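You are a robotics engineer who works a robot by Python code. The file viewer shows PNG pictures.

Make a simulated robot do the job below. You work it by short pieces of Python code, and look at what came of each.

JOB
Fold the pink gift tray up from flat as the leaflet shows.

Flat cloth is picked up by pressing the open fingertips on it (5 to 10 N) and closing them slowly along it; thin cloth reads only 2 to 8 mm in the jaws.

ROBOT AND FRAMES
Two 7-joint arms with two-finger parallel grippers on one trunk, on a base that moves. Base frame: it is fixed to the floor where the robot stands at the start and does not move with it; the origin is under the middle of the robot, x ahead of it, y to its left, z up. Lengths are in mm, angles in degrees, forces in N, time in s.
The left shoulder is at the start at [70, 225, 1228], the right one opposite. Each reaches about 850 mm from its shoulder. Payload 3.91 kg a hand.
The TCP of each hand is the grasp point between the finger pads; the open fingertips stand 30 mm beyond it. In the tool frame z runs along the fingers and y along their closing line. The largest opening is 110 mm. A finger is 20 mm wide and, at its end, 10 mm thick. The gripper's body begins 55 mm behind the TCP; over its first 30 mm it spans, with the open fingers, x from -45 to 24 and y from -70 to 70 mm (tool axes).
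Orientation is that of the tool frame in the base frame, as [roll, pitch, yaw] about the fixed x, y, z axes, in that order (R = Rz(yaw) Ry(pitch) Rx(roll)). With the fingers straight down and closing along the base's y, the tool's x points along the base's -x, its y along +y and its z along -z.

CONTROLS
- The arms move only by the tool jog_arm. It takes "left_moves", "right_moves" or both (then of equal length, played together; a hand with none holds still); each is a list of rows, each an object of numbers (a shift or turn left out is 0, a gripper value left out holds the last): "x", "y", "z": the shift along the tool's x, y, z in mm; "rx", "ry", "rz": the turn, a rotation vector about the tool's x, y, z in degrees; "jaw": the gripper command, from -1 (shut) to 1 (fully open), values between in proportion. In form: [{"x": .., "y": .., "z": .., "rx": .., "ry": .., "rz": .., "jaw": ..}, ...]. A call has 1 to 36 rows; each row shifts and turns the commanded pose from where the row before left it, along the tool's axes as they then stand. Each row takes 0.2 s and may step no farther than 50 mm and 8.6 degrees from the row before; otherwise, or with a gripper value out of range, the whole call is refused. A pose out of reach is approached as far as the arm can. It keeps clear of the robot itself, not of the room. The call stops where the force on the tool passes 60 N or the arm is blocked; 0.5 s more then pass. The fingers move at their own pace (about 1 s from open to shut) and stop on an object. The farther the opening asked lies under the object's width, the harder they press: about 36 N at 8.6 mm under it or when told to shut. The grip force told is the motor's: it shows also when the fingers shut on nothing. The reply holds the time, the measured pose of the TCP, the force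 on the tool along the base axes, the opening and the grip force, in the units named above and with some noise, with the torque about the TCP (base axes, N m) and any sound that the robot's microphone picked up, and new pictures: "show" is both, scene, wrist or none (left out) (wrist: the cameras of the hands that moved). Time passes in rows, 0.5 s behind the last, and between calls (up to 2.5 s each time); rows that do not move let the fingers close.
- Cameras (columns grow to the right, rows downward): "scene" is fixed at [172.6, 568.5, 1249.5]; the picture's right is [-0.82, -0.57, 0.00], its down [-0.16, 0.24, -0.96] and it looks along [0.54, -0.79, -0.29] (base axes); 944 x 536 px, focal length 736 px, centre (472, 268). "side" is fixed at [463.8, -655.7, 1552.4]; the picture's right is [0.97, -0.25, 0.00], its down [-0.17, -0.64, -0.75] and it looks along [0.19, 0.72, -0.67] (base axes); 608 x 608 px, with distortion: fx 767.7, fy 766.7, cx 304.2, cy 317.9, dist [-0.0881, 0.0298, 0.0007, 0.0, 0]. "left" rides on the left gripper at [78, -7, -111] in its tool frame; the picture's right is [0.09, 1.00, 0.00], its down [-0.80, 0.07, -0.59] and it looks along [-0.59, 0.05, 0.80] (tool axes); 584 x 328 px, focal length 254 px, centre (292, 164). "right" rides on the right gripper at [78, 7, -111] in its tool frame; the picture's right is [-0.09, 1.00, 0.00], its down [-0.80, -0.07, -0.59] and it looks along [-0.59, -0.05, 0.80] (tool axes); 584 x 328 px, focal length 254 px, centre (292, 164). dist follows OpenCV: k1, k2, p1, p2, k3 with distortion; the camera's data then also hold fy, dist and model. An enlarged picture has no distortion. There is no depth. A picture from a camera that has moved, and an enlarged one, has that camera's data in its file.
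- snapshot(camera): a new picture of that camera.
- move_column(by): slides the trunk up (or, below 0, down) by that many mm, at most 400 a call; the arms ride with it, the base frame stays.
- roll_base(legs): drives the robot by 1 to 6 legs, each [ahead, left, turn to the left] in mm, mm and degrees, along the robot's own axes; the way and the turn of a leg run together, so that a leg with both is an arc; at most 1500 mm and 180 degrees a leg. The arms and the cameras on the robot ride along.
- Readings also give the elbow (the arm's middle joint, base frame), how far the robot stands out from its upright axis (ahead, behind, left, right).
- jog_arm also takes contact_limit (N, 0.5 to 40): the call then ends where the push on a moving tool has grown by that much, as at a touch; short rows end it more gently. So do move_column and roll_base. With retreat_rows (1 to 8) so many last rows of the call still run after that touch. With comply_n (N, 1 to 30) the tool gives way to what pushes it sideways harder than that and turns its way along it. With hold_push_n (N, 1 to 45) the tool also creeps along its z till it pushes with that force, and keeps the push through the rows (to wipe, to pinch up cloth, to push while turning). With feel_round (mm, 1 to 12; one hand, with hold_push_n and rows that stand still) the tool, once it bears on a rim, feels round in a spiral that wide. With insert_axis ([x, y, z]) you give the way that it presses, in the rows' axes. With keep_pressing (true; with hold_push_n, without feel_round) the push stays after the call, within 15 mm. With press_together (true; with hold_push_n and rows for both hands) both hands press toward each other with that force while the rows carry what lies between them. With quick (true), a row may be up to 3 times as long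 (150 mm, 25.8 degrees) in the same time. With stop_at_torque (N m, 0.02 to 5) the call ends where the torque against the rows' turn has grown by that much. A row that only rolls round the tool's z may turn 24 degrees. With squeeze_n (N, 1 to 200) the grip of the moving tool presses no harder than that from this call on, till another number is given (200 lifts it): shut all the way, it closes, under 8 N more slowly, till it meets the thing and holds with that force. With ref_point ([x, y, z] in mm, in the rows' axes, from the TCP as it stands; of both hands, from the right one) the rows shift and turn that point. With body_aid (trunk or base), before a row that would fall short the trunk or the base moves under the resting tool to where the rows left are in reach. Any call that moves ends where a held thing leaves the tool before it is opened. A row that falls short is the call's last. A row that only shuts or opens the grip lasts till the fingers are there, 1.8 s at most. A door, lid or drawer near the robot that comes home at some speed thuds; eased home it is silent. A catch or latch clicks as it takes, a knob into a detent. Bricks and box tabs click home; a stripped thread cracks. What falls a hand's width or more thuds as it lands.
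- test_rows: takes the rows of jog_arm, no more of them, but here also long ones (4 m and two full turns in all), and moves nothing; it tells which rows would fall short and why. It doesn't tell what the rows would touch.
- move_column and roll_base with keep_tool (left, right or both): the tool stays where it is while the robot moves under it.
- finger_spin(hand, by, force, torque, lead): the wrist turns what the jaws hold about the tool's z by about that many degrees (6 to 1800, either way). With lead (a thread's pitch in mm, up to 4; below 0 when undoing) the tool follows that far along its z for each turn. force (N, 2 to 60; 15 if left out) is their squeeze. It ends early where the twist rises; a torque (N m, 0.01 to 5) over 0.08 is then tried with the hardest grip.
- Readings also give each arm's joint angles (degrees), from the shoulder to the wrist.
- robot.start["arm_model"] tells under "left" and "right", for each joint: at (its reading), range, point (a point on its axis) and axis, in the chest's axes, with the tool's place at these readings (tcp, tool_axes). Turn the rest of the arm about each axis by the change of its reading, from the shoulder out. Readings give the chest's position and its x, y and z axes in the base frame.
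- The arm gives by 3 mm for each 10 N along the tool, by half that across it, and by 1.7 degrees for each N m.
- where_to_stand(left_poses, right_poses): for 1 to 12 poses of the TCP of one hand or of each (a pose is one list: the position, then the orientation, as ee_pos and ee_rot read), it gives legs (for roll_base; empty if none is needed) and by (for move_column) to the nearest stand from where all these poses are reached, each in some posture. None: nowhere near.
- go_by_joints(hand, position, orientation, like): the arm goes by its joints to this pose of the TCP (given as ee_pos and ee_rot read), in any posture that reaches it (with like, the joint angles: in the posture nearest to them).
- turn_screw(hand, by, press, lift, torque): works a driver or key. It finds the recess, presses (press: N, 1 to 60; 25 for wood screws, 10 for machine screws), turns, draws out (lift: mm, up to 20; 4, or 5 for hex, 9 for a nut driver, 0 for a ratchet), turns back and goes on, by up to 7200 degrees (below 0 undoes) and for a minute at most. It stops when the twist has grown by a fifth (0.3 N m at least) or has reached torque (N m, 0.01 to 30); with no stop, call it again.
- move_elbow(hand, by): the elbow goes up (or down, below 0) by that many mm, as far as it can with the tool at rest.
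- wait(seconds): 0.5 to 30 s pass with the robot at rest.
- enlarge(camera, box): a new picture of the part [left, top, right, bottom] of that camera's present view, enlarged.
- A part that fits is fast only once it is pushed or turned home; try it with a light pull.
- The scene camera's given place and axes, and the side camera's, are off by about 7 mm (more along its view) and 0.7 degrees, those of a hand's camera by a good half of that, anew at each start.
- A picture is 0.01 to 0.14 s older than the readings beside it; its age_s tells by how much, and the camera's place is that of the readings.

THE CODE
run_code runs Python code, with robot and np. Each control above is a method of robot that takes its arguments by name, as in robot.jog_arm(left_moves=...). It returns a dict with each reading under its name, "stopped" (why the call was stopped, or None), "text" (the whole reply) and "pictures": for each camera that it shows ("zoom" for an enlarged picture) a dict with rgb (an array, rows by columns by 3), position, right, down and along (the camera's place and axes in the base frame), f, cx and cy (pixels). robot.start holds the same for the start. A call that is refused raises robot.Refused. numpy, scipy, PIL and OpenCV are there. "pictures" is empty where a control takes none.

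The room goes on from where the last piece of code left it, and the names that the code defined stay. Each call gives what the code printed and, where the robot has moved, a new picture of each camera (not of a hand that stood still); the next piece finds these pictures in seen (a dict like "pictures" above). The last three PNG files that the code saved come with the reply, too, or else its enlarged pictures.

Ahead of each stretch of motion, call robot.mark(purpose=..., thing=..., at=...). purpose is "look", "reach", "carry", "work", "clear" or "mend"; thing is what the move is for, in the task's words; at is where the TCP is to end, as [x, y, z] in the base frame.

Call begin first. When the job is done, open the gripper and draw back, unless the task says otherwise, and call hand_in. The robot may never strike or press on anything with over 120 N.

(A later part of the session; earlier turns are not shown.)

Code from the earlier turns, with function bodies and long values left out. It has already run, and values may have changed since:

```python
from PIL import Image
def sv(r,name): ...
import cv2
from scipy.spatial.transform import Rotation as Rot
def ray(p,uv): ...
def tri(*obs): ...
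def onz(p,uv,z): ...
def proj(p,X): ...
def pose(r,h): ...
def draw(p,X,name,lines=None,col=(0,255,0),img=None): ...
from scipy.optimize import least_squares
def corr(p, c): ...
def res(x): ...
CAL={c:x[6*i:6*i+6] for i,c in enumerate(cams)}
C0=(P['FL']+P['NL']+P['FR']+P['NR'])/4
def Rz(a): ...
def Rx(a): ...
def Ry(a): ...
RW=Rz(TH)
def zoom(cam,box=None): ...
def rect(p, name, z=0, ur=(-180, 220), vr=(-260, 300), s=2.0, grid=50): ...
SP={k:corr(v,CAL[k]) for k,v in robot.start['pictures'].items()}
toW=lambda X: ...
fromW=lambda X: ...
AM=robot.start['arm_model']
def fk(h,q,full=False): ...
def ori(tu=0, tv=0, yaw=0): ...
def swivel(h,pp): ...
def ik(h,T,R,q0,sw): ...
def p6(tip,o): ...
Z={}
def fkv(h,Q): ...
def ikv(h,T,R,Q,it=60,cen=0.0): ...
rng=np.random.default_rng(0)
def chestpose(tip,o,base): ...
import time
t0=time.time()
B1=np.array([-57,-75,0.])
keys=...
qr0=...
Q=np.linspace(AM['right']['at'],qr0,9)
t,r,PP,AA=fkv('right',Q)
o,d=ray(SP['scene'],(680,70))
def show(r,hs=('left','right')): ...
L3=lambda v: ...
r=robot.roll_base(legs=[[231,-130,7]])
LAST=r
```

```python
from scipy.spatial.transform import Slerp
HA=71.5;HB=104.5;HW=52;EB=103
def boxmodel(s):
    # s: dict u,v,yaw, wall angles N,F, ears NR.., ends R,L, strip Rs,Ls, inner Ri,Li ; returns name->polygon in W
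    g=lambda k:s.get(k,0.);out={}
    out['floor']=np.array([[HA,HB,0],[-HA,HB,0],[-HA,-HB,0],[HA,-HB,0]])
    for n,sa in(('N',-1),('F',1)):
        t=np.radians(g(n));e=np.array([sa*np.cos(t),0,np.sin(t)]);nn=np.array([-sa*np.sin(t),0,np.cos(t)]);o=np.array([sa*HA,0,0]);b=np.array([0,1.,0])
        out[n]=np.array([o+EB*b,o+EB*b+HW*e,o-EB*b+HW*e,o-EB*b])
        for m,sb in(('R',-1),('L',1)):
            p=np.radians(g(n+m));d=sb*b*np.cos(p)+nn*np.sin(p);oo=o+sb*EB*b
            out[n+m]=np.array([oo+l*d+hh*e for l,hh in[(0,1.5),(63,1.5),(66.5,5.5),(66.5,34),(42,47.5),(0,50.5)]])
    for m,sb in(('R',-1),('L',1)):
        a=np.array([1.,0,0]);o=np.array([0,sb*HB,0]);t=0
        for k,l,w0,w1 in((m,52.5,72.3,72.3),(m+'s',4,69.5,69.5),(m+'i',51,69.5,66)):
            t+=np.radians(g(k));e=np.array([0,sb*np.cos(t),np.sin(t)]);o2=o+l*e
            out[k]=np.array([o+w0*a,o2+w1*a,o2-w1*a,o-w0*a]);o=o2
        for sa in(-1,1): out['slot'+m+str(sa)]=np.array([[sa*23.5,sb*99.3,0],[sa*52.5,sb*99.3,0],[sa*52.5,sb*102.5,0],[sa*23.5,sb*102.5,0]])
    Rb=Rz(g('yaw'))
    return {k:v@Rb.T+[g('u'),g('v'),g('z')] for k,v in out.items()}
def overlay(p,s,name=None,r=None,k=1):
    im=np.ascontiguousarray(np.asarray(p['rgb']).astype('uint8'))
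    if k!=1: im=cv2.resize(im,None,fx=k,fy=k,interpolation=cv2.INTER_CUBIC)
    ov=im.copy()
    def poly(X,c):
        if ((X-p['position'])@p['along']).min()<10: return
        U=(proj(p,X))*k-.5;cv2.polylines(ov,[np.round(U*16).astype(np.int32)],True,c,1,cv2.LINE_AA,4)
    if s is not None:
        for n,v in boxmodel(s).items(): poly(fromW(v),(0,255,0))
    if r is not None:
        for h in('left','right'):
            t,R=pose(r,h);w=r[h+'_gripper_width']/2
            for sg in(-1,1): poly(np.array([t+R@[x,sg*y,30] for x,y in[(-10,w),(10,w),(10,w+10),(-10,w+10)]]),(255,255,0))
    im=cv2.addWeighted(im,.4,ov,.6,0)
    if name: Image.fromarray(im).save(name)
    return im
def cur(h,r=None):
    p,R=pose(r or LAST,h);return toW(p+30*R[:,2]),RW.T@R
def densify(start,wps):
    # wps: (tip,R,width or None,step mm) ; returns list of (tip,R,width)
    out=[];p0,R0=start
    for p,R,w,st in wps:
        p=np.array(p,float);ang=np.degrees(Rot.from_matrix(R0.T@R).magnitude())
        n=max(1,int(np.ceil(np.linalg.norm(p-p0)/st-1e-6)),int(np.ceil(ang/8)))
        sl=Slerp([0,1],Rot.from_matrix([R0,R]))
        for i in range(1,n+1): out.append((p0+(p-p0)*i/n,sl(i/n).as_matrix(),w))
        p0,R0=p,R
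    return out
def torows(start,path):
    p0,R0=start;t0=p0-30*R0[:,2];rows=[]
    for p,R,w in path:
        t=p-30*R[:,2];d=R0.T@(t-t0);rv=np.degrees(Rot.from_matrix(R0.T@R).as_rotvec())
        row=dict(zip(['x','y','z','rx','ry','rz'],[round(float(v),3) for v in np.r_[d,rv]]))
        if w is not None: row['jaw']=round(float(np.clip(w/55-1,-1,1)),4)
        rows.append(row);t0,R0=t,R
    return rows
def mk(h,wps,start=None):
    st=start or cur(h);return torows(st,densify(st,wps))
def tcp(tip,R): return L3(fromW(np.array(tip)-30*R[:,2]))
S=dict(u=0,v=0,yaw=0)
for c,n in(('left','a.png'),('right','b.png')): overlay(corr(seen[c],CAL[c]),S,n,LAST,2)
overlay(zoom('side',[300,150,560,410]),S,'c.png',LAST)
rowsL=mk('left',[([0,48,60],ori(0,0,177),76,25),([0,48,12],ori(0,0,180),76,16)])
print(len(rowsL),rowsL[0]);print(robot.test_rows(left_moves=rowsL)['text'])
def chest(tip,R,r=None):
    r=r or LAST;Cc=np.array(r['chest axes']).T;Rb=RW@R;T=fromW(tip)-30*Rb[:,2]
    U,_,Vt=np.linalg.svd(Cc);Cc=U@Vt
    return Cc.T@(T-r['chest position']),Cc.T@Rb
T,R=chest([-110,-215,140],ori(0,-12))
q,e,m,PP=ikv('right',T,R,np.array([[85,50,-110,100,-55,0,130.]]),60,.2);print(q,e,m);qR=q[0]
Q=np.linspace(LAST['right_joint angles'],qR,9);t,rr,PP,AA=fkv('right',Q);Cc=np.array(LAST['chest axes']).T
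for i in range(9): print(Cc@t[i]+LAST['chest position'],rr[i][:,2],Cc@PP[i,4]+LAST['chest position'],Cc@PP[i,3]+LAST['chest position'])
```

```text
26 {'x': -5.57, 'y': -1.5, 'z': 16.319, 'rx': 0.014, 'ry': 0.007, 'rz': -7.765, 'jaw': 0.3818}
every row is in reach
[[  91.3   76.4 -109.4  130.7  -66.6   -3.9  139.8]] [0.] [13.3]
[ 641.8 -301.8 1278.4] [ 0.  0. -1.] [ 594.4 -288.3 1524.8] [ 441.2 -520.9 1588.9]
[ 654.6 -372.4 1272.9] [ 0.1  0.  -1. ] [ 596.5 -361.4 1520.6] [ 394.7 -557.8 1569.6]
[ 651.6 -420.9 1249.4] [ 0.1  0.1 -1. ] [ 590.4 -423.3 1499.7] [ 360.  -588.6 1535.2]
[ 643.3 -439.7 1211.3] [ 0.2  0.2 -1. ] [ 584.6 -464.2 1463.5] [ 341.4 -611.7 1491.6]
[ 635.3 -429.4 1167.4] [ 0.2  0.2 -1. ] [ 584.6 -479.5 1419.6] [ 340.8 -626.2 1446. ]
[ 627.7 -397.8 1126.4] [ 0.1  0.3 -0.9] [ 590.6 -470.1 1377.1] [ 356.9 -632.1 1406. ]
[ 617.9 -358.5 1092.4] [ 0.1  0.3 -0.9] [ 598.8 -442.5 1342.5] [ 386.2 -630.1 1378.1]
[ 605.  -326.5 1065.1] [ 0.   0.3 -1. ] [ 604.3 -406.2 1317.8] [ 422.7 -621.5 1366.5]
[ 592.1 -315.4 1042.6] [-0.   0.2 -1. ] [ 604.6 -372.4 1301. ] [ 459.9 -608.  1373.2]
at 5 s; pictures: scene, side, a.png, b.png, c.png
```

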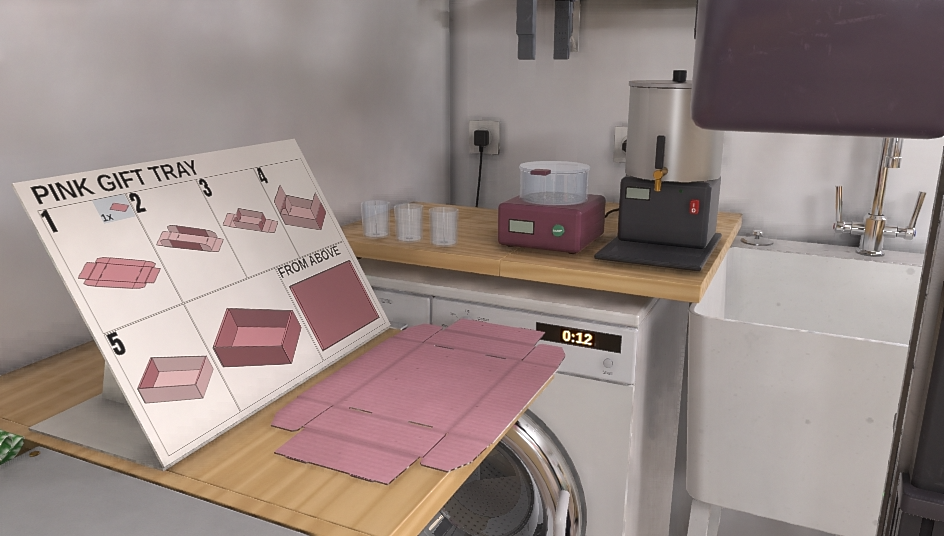

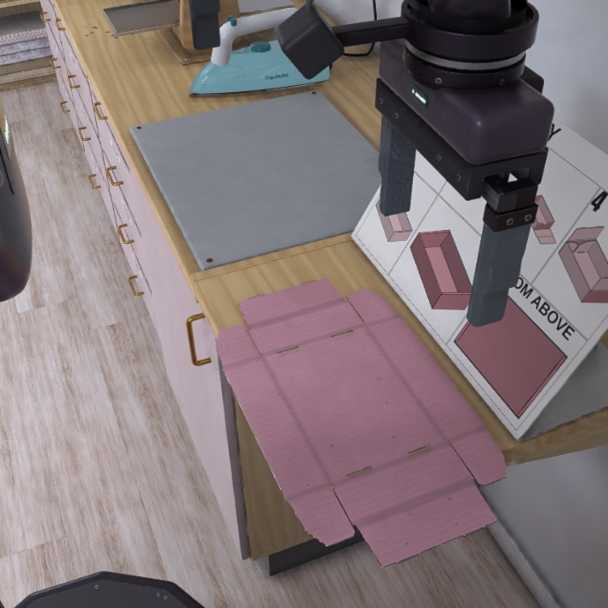

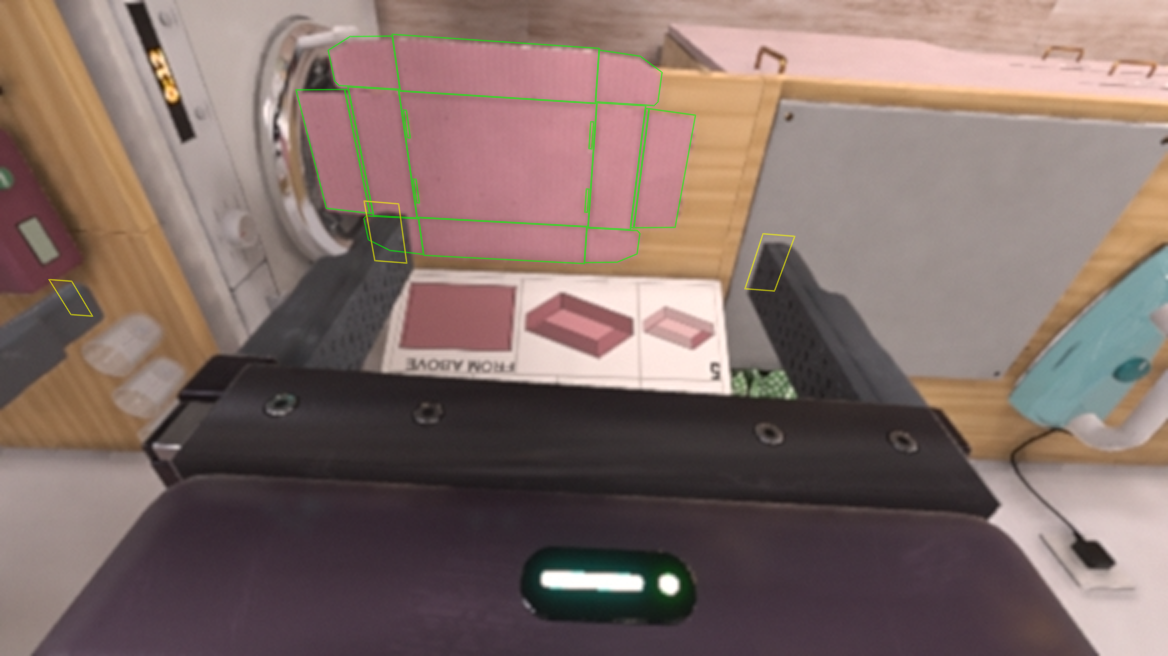

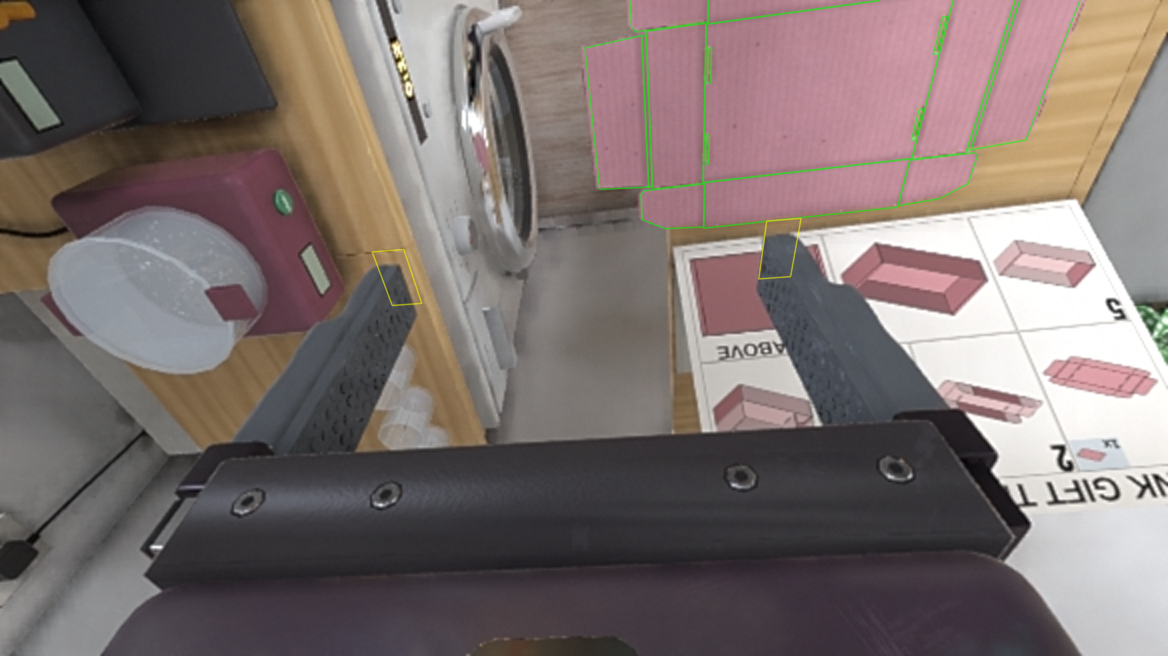

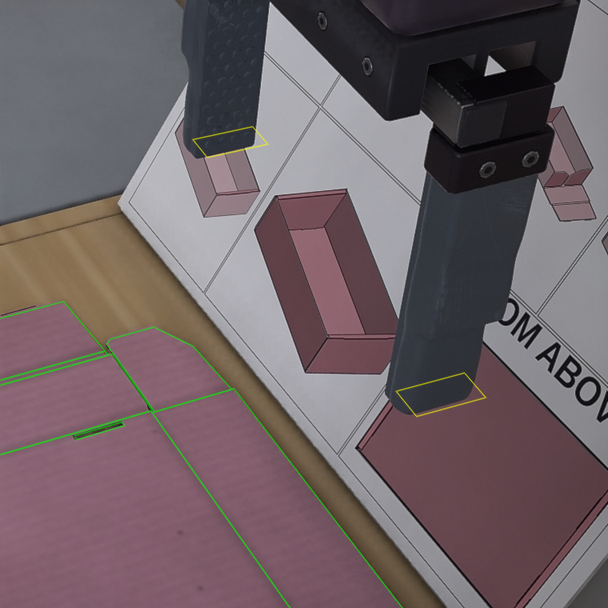

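```python
def jog(L=None,R=None,quiet=False,**kw):
    global LAST
    a={}
    if L is not None and R is not None:
        n=max(len(L),len(R));L=L+[{'x':0}]*(n-len(L));R=R+[{'x':0}]*(n-len(R))
    if L is not None:a['left_moves']=L
    if R is not None:a['right_moves']=R
    r=robot.jog_arm(**a,**kw);LAST=r
    if not quiet: show(r,[h for h,x in(('left',L),('right',R)) if x is not None])
    return r
VIEWS=[(dict(seen['left']),dict(seen['right']),LAST)]
robot.mark(purpose='reach',thing='floor of the pink gift tray',at=tcp([0,48,0],ori(0,0,180)))
r=jog(L=rowsL)
zl1=zoom('left');overlay(zl1,S,'a.png',LAST,2)
zs1=zoom('scene',[270,320,500,450]);overlay(zs1,S,'b.png',LAST)
zd1=zoom('side',[220,260,420,460]);overlay(zd1,S,'c.png',LAST);
```

```text
stopped: None t 11.4
left tipW [-2.7 49.2 13.8] lean [0.1 0.3] yaw 179.7 F [-0.2 -0.2  0.5] M [0.01, -0.0, 0.01] w 75.8 0.2 q [82.4, 13.0, -118.7, 87.8, -59.1, -6.3, -13.5] el [563.7, 197.1, 1328.8]
left joints allow a turn about the tool's z of : [170.0, -200.0]
at 11 s; pictures: scene, left, side, a.png, b.png, c.png
```

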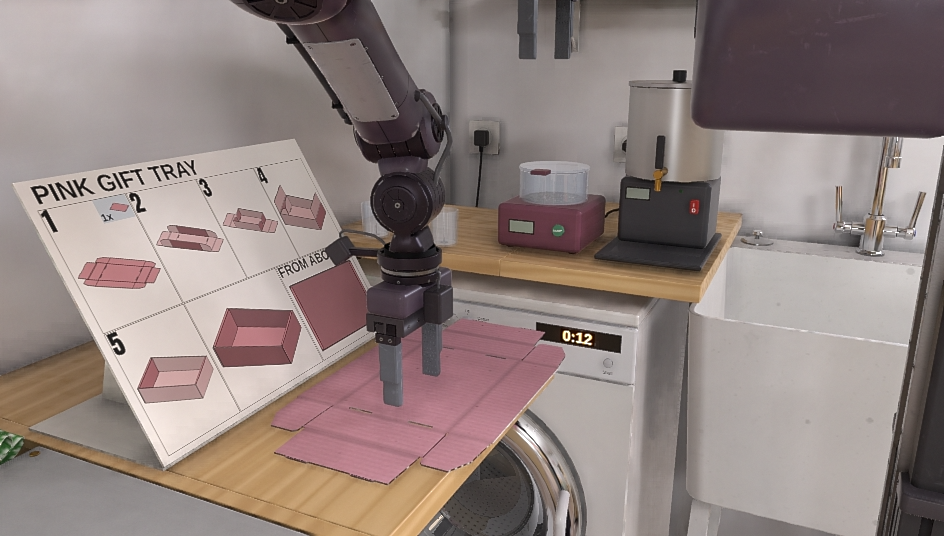

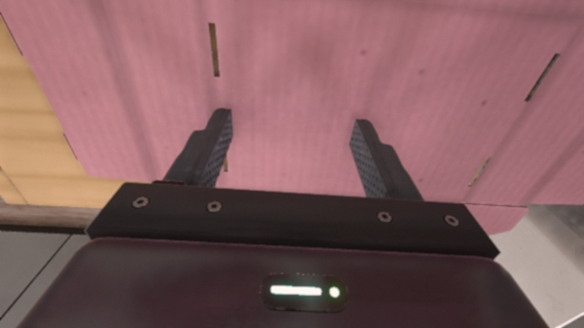

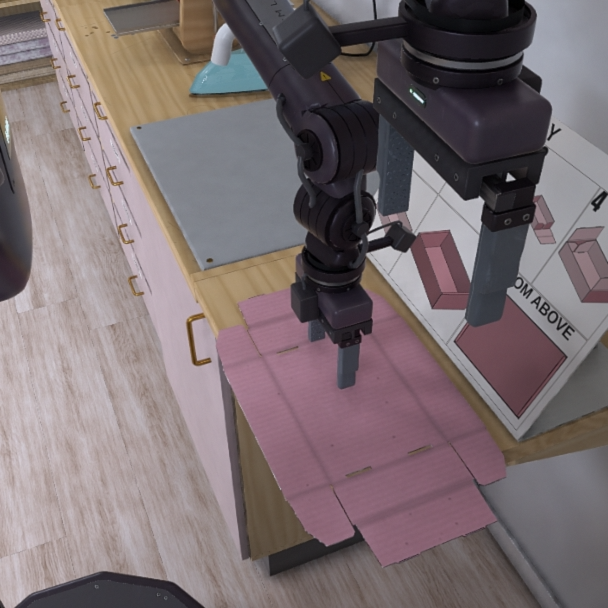

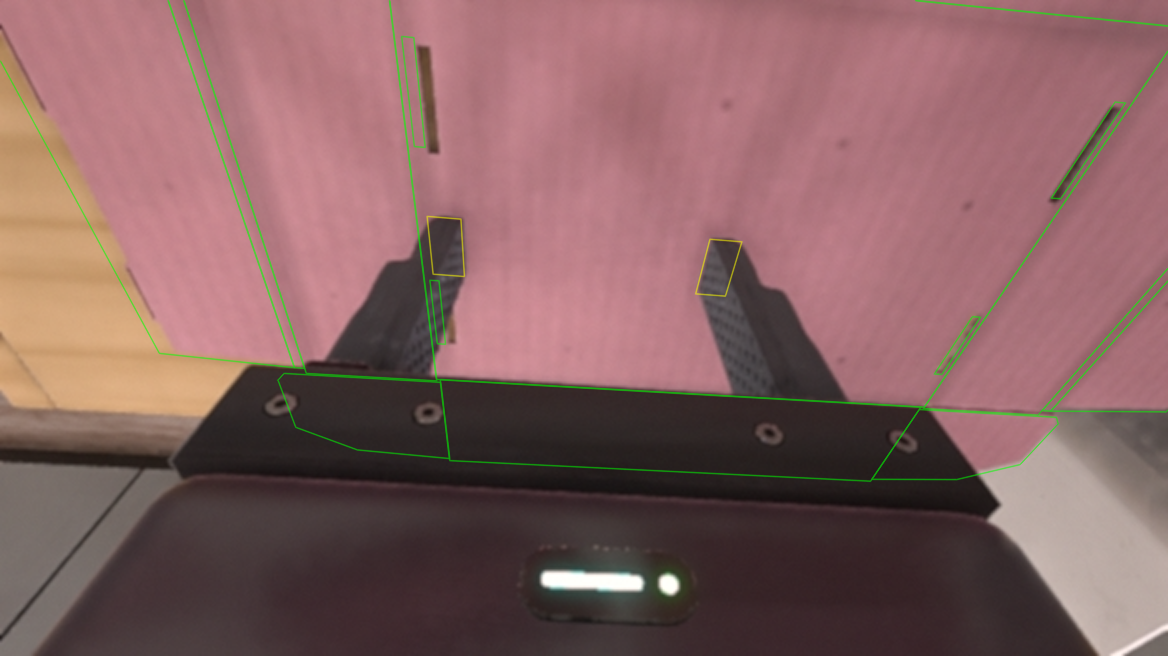

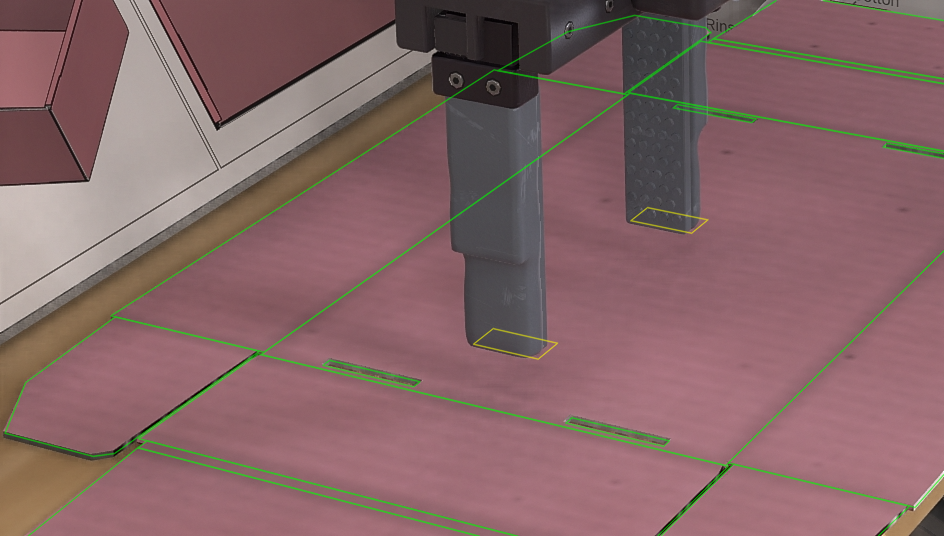

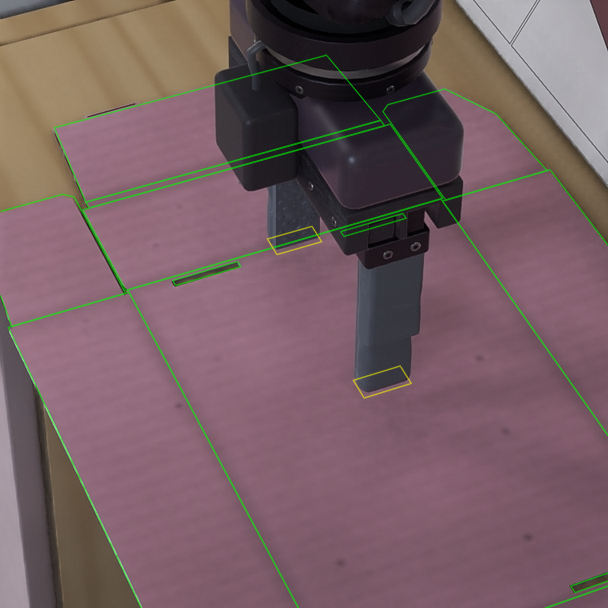

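```python
R_L1=LAST
r=jog(L=mk('left',[([0,48,5],ori(0,0,180),None,5),([0,48,-8],ori(0,0,180),None,2)]),contact_limit=4);print(r['text'])
zl2=zoom('left');overlay(zl2,S,'a.png',LAST,2);R_L2=LAST
```

```text
stopped: stopped in row 7 (left hand): the force on the tool changed by as much as was asked; the commanded pose now lies on the row's line, as far along as the tool got t 13.2
left tipW [ 0.3 48.8  1.1] lean [-0.3 -0. ] yaw -179.8 F [ 0.   0.3 -0.4] M [-0.01, 0.01, -0.03] w 75.8 0.0 q [80.8, 11.7, -119.2, 85.0, -58.2, -6.9, -14.1] el [566.4, 192.5, 1325.6]
left joints allow a turn about the tool's z of : [170.0, -200.0]
stopped in row 7 (left hand) : the force on the tool changed by as much as was asked; the commanded pose now lies on the row's line, as far along as the tool got
time_s: 13.2
left_ee_pos: [660.6, -32.0, 904.4]
left_ee_rot: [-180.0, -0.3, 8.8]
left_force: [0.0, 0.3, -0.4]
left_moment: [-0.01, 0.01, -0.03]
left_gripper_width: 75.8
left_grasp_force: 0.0
left_joint angles: [80.8, 11.7, -119.2, 85.0, -58.2, -6.9, -14.1]
left_elbow: [566.4, 192.5, 1325.6]
right_ee_pos: [645.1, -300.0, 1276.9]
right_ee_rot: [179.9, -0.1, -173.3]
right_force: [0.5, 0.3, -0.9]
right_moment: [0.01, 0.0, 0.0]
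right_gripper_width: 110.0
right_grasp_force: 0.0
right_joint angles: [-16.8, 136.2, 37.8, 126.7, -68.8, 41.3, 157.4]
right_elbow: [436.8, -520.5, 1590.8]
left joints allow a turn about the tool's z of: [170.0, -200.0]
trunk travel left (down, up): [-874.0, 66.0]
robot x, y, heading: [236.9, -117.7, 6.9]
stands out: [532.0, 265.0, 342.0, 503.0]
chest position: [244.7, -116.9, 1377.8]
chest axes: [[0.993, 0.1179, -0.0041], [-0.1179, 0.993, 0.001], [0.0042, -0.0005, 1.0]]
stopped in row 7 (left hand): the force on the tool changed by as much as was asked; the commanded pose now lies on the row's line, as far along as the tool got
at 13 s; pictures: scene, left, side, a.png
```

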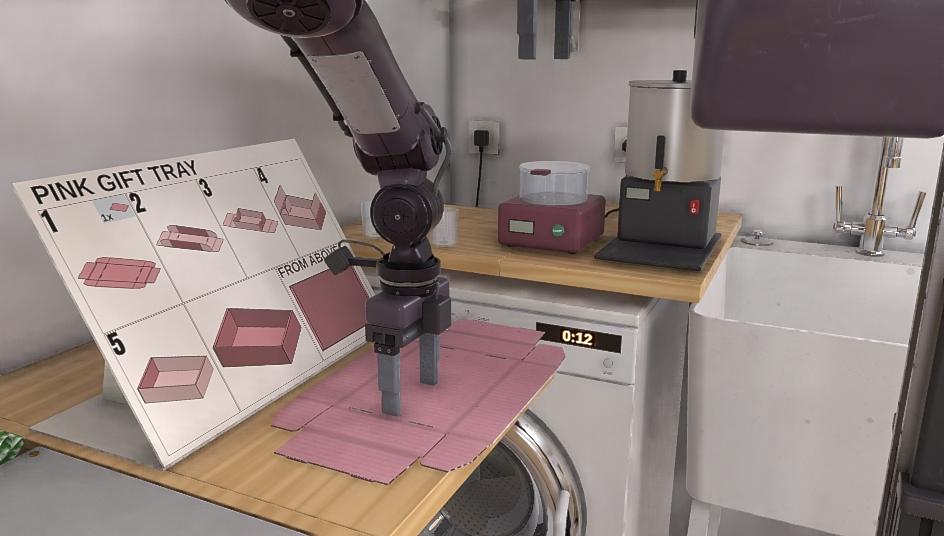

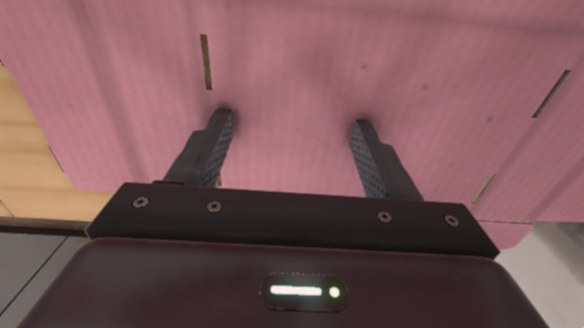

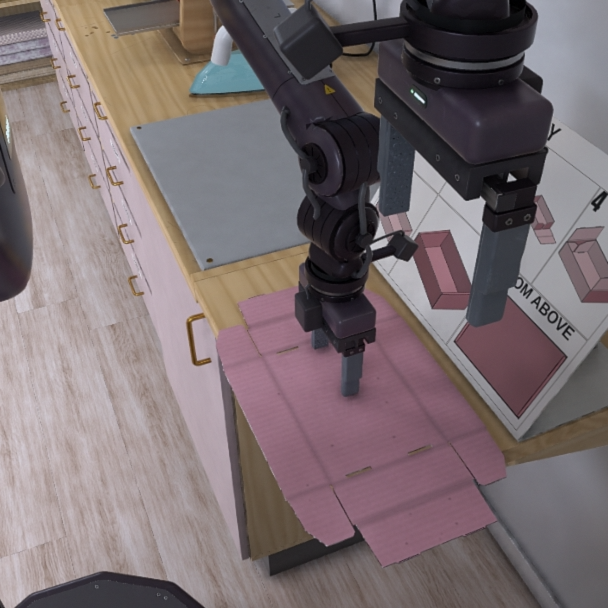

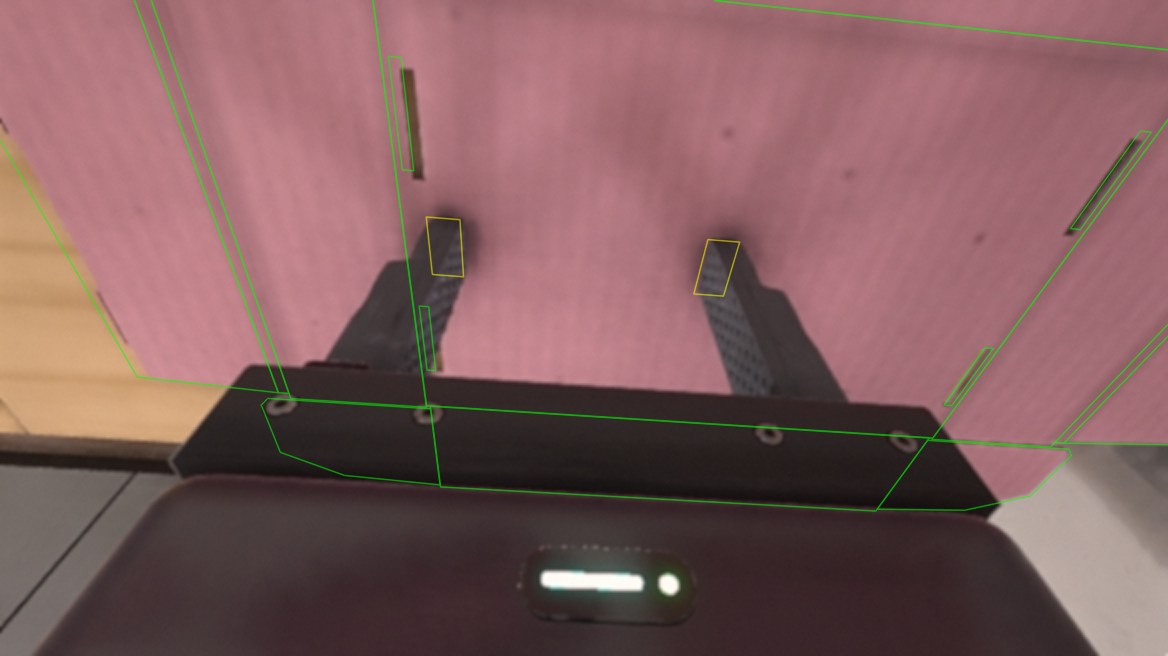

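```python
p,R=cur('left')
robot.mark(purpose='work',thing='slide the flat tray so its flaps overhang the counter',at=tcp(p+[-57,-75,0],R))
path=[(p+np.array([-57,-75,0])*f,R,None) for f in [0,0,0,.04,.11,.2,.3,.4,.5,.6,.7,.8,.89,.96,1,1]]
r=jog(L=torows((p,R),path),hold_push_n=9,keep_pressing=True)
S=dict(u=-57,v=-75,yaw=0)
overlay(zoom('left'),S,'a.png',LAST,2)
overlay(zoom('side',[180,290,500,608]),S,'b.png',LAST);
```

```text
stopped: None t 16.7
left tipW [-56.9 -25.3   1.6] lean [-0.4 -0. ] yaw -179.9 F [1.6 3.4 9.4] M [0.01, 0.02, 0.01] w 75.8 0.0 q [76.9, 0.9, -116.2, 84.2, -62.5, -11.0, -4.2] el [573.8, 135.7, 1301.2]
left_still pressing with : 9
left joints allow a turn about the tool's z of : [190.0, -190.0]
at 17 s; pictures: scene, left, side, a.png, b.png
```

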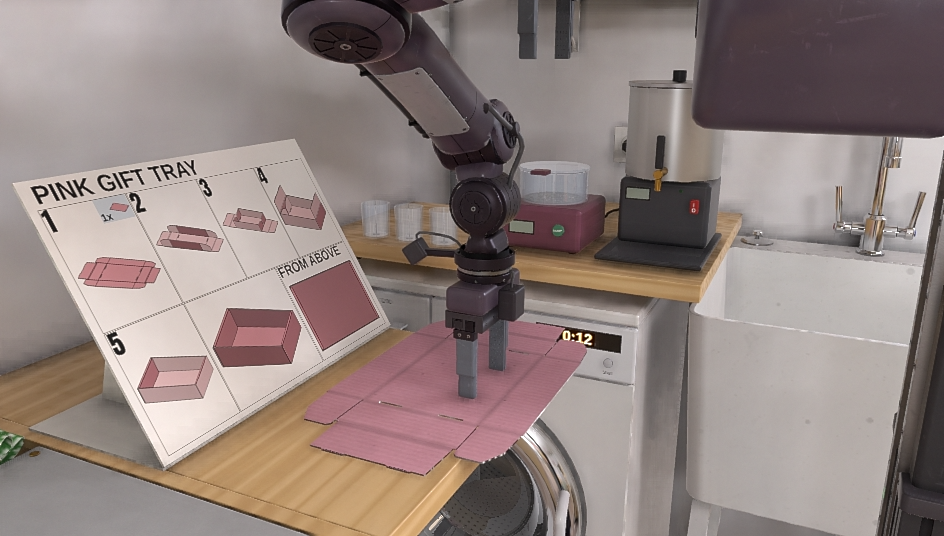

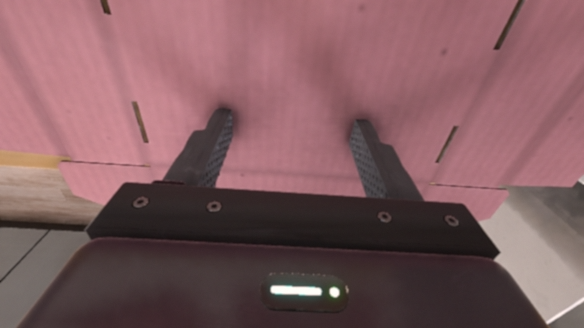

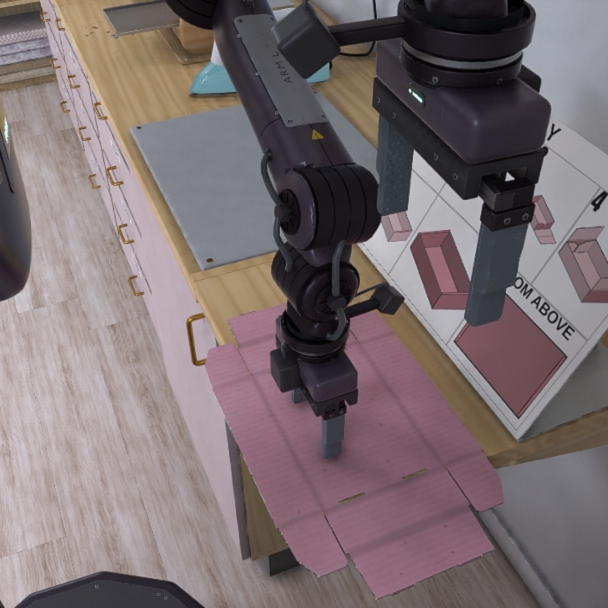

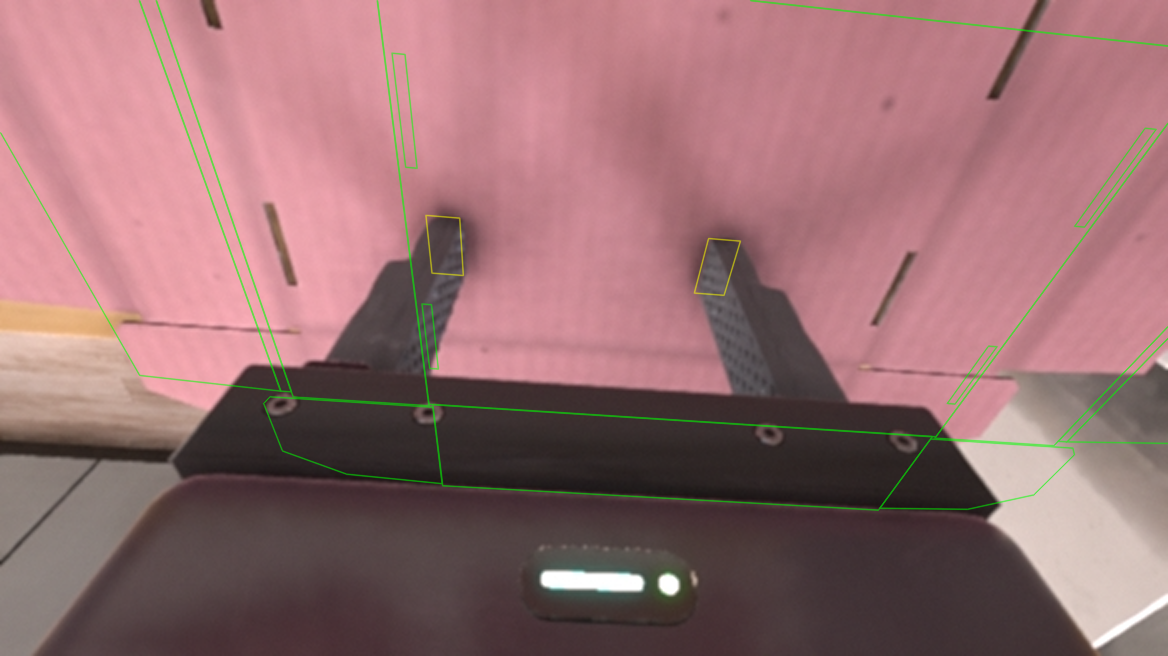

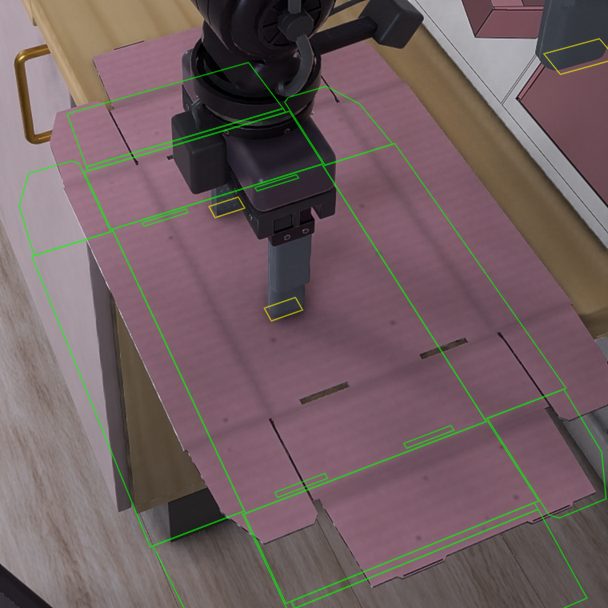

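```python
def fitpose(obs,z=0):
    # obs: (pic,uv,(a,b))
    A=np.array([ab for _,_,ab in obs],float);Bp=np.array([toW(onz(p,uv,C0[2]+z))[:2] for p,uv,_ in obs])
    f=lambda x:(A@Rz(x[2])[:2,:2].T+x[:2]-Bp).ravel()
    s=least_squares(f,[0,0,0]);print('pose',s.x,'res',s.fun);return dict(u=s.x[0],v=s.x[1],yaw=s.x[2])
zd=zoom('side',[180,290,500,608])
S=fitpose([(zd,(324,393),(-38,-101)),(zd,(443,348),(38,-101)),(zd,(271,419),(-72.3,-104.5)),(zd,(498,333),(72.3,-104.5)),(zd,(137,164),(-72.3,104.5))])
overlay(zoom('scene',[270,300,620,500]),S,'a.png',LAST);print(LAST['text'])
```

```text
pose [-22.5 -27.2   0.7] res [ 0.1 -0.   0.3 -0.3 -0.2  0.   0.2 -0.4 -0.5  0.7]
time_s: 16.7
left_ee_pos: [615.1, -113.8, 904.9]
left_ee_rot: [180.0, -0.4, 8.7]
left_force: [1.1, 3.6, 9.4]
left_still pressing with: 9
left_moment: [0.01, 0.02, 0.01]
left_gripper_width: 75.8
left_grasp_force: 0.0
left_joint angles: [76.9, 0.9, -116.2, 84.2, -62.5, -11.0, -4.2]
left_elbow: [573.8, 135.7, 1301.2]
right_ee_pos: [643.5, -300.5, 1278.1]
right_ee_rot: [179.8, 0.0, -173.3]
right_force: [0.5, -0.3, -1.2]
right_moment: [0.02, 0.03, -0.02]
right_gripper_width: 110.0
right_grasp_force: 0.1
right_joint angles: [-16.8, 136.3, 37.9, 126.7, -68.8, 41.3, 157.4]
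right_elbow: [439.1, -518.8, 1590.7]
left joints allow a turn about the tool's z of: [190.0, -190.0]
trunk travel left (down, up): [-874.0, 66.0]
robot x, y, heading: [236.9, -117.7, 6.9]
stands out: [477.0, 265.0, 289.0, 502.0]
chest position: [244.5, -117.5, 1379.4]
chest axes: [[0.993, 0.118, -0.0031], [-0.118, 0.993, 0.0006], [0.0032, -0.0003, 1.0]]
at 17 s; pictures: a.png
```

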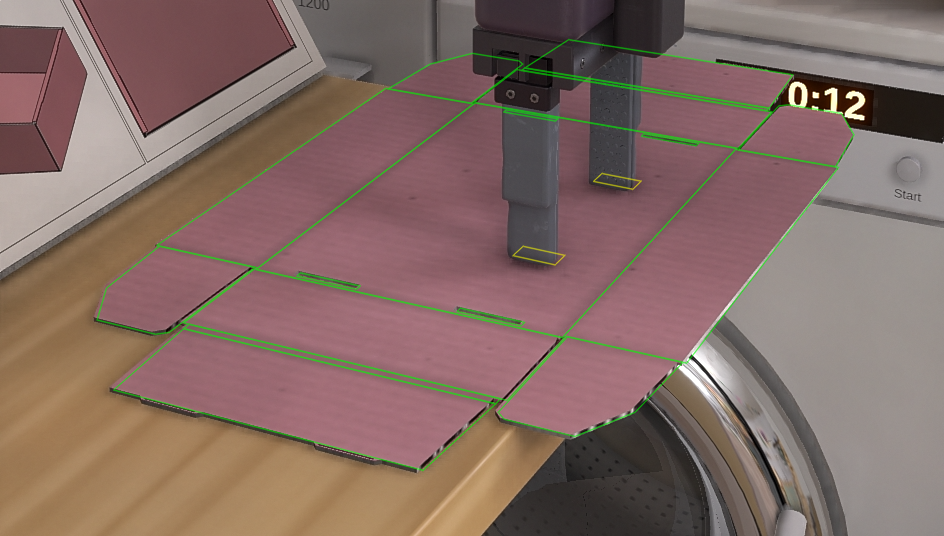

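```python
p,R=cur('left')
robot.mark(purpose='work',thing='slide the flat tray so its flaps overhang the counter',at=tcp(p+[-34,-48,0],R))
path=[(p+np.array([-12,-17,0])*f,R,None) for f in [.1,.25,.4,.55,.7,.85,1]]
r=jog(L=torows((p,R),path),hold_push_n=9,keep_pressing=True)
S2=dict(u=S['u']-12,v=S['v']-17,yaw=S['yaw'])
overlay(zoom('side',[180,290,500,608]),S2,'b.png',LAST);
```

```text
stopped: None t 18.5
left tipW [-67.2 -44.    0.7] lean [-0.3 -0. ] yaw -179.8 F [2.  2.2 8.1] M [-0.03, -0.03, -0.02] w 75.7 0.0 q [75.9, -2.0, -115.6, 83.0, -63.4, -11.5, -2.4] el [570.9, 122.0, 1295.2]
left_still pressing with : 9
left joints allow a turn about the tool's z of : [150.0, -190.0]
at 19 s; pictures: scene, left, side, b.png
```

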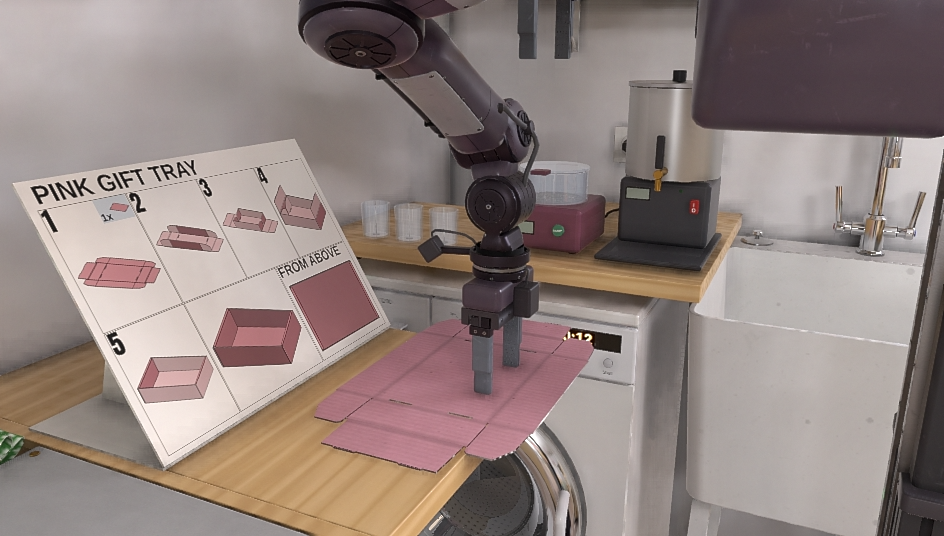

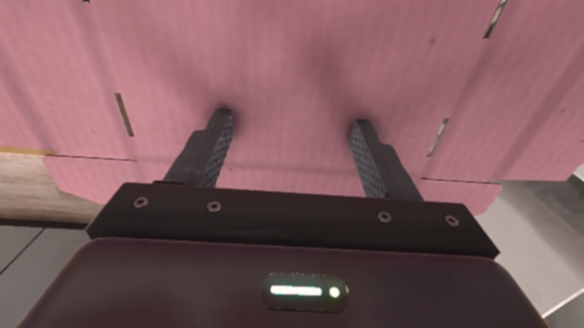

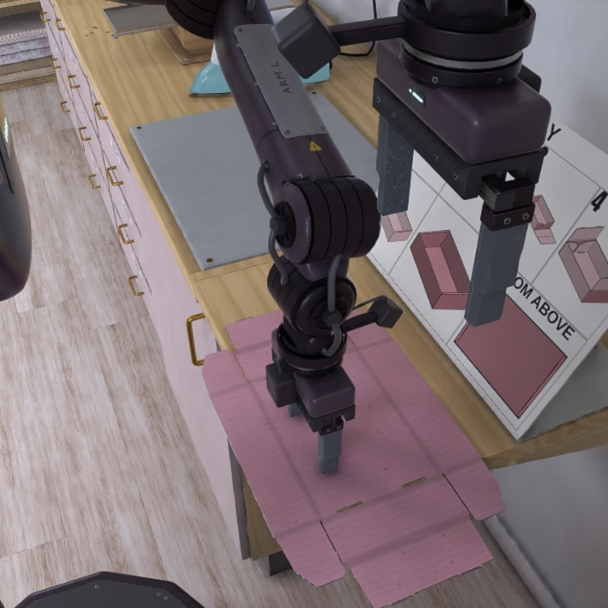

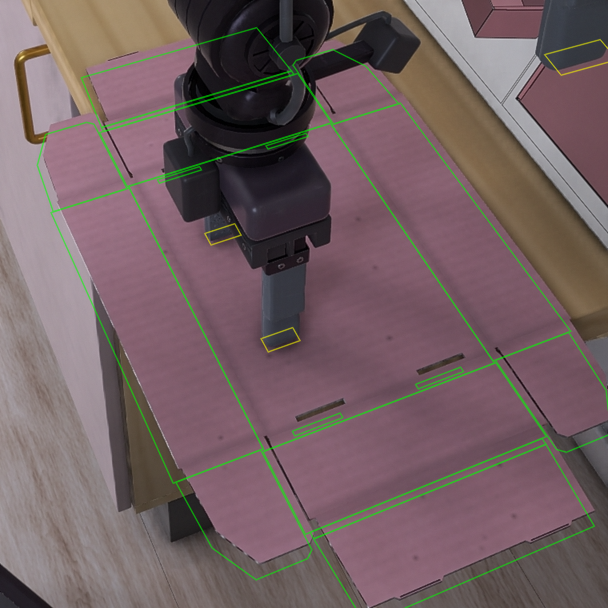

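```python
zd=zoom('side',[180,290,500,608])
S=fitpose([(zd,(320,410),(-38,-101)),(zd,(440,364),(38,-101)),(zd,(266,436),(-72.3,-104.5)),(zd,(496,348),(72.3,-104.5)),(zd,(132,177),(-72.3,104.5))])
p,R=cur('left');RL=ori(0,0,180)
rem=np.array([-57-S['u'],-75-S['v'],0]);stroke=rem/0.42
end=np.array([-57,-75+46,0.]);st=end-stroke;print(st,stroke)
robot.mark(purpose='mend',thing='set the fingertips farther back on the flat tray',at=tcp(st,RL))
r=jog(L=mk('left',[(p+[0,0,10],RL,None,10),(p+[10,14,16],RL,None,20),(st+[-6,-8,14],RL,None,30),(st+[0,0,6],RL,None,15)]))
p,R=cur('left')
robot.mark(purpose='work',thing='slide the flat tray so its flaps overhang the counter',at=tcp(end,RL))
path=[(p+stroke*f,R,None) for f in [0,0,0,0,0,.03,.08,.15,.23,.31,.39,.47,.55,.62,.68]]
r=jog(L=torows((p,R),path),hold_push_n=9,keep_pressing=True)
S2=dict(u=S['u']+rem[0]*.68,v=S['v']+rem[1]*.68,yaw=S['yaw'])
zd=zoom('side',[180,290,500,608]);overlay(zd,S2,'b.png',LAST);
```

```text
pose [-29.3 -36.2   0.8] res [ 0.2  0.   0.5 -0.2 -0.1 -0.3 -0.  -0.6 -0.6  1.1]
[ 8.9 63.3  0. ] [-65.9 -92.3   0. ]
stopped: None t 20.4
left tipW [ 8.1 64.1  4.7] lean [ 0.2 -0.5] yaw -179.9 F [ 0.7 -0.   0.4] M [0.04, 0.0, 0.05] w 75.8 0.0 q [80.5, 14.5, -117.6, 85.2, -59.8, -7.0, -16.9] el [565.4, 209.0, 1322.7]
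left joints allow a turn about the tool's z of : [170.0, -210.0]
stopped: None t 23.8
left tipW [-36.4   1.4   0.7] lean [-0.  0.] yaw -179.8 F [2.4 2.9 8.3] M [0.02, -0.04, 0.01] w 75.6 0.0 q [76.9, 5.9, -115.2, 84.8, -62.4, -10.9, -8.9] el [568.2, 162.7, 1301.2]
left_still pressing with : 9
left joints allow a turn about the tool's z of : [180.0, -200.0]
at 24 s; pictures: scene, left, side, b.png
```

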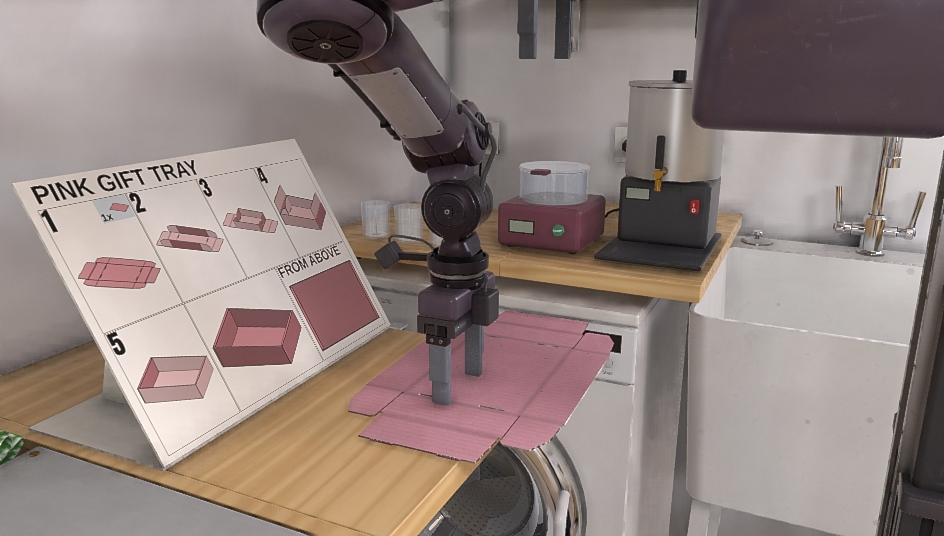

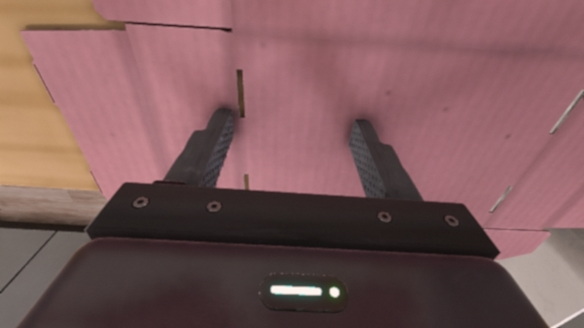

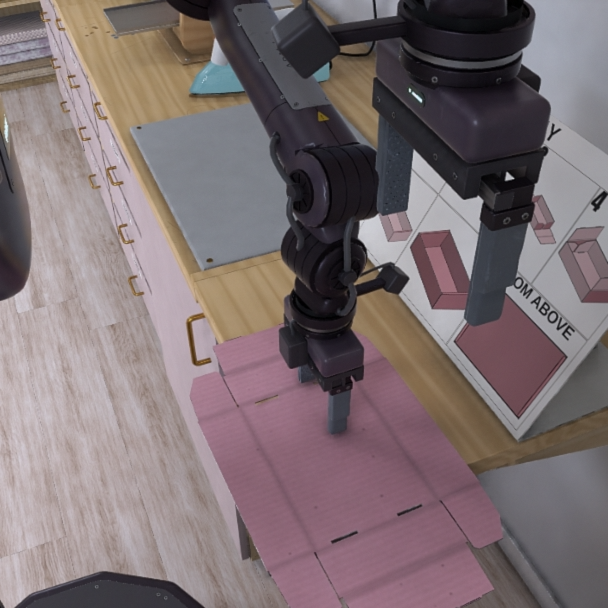

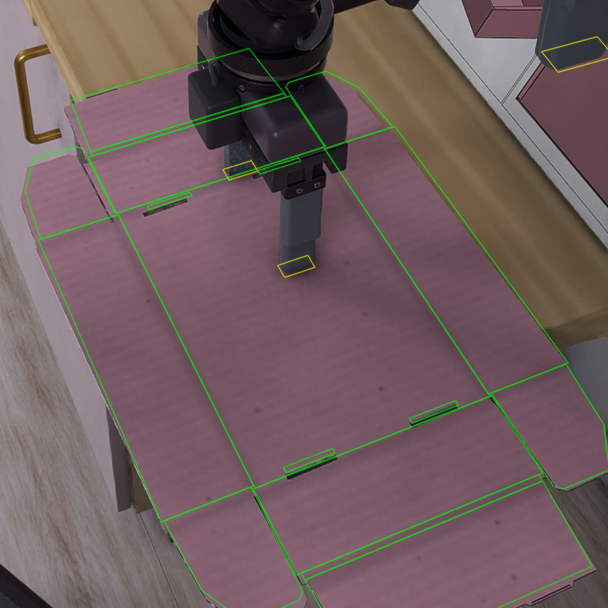

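```python
p,R=cur('left')
d=np.array([-21,-32,0])
path=[(p+d*f,R,None) for f in [.12,.3,.5,.7,.88,1]]
r=jog(L=torows((p,R),path),hold_push_n=9,keep_pressing=True,quiet=True)
robot.mark(purpose='work',thing='hold the tray floor down',at=tcp(p+d,R))
r=jog(L=[{'x':0}]*5,hold_push_n=28,keep_pressing=True)
zd=zoom('side',[180,290,500,608]);S2=dict(u=-59,v=-81,yaw=0.8);overlay(zd,S2,'b.png',LAST)
tipR=np.array([-135,-205,100.]);RR=ori(-8,-16)
T,Rc=chest(tipR,RR);q,e,m,PP=ikv('right',T,Rc,np.array([[85,60,-110,110,-55,0,130.]]),60,.2);print(q,e,m);qR=q[0]
Q=np.linspace(LAST['right_joint angles'],qR,9);t,rr,PP,AA=fkv('right',Q);Cc=np.array(LAST['chest axes']).T
for i in range(9): print(Cc@t[i]+LAST['chest position'],rr[i][:,2],Cc@PP[i,4]+LAST['chest position'],Cc@PP[i,3]+LAST['chest position'])
```

```text
stopped: None t 26.6
left tipW [-57.8 -30.9   0.6] lean [-0.1 -0.1] yaw -179.8 F [ 1.1  5.4 27.9] M [0.01, -0.01, 0.05] w 75.7 0.1 q [75.1, 0.6, -114.1, 82.6, -64.2, -12.0, -5.5] el [570.9, 134.9, 1292.4]
left_mean force : [0.79, 5.59, 24.33]
left_still pressing with : 28
right_mean force : [0.11, -0.21, 0.05]
left joints allow a turn about the tool's z of : [190.0, -190.0]
[[  70.6   85.5 -103.   134.5  -49.6  -15.8  125.6]] [0.] [9.5]
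[ 640.3 -298.8 1279.2] [ 0.  0. -1.] [ 592.2 -285.5 1525.5] [ 438.8 -517.9 1590. ]
[ 655.7 -363.2 1263.6] [ 0.1  0.  -1. ] [ 597.4 -351.8 1512.3] [ 400.7 -549.8 1574. ]
[ 656.2 -411.5 1235.3] [ 0.1  0.1 -1. ] [ 593.2 -409.8 1486.6] [ 369.8 -577.6 1547. ]
[ 648.3 -436.7 1195.2] [ 0.2  0.1 -1. ] [ 584.9 -451.7 1448.7] [ 348.9 -600.  1512.1]
[ 637.  -437.  1148.7] [ 0.2  0.2 -1. ] [ 576.9 -473.2 1402.9] [ 339.8 -616.3 1473.2]
[ 623.8 -415.6 1102.6] [ 0.2  0.2 -1. ] [ 571.2 -474.  1355.4] [ 342.7 -626.2 1434.7]
[ 607.8 -380.3 1061.9] [ 0.2  0.3 -0.9] [ 566.9 -457.8 1312. ] [ 356.8 -630.  1400.8]
[ 587.3 -342.  1028.6] [ 0.2  0.3 -0.9] [ 561.5 -431.  1276.1] [ 379.8 -628.2 1375.1]
[ 562.2 -311.8 1001.8] [ 0.1  0.3 -1. ] [ 552.9 -401.8 1248.7] [ 408.7 -621.8 1360.4]
at 27 s; pictures: scene, left, side, b.png
```

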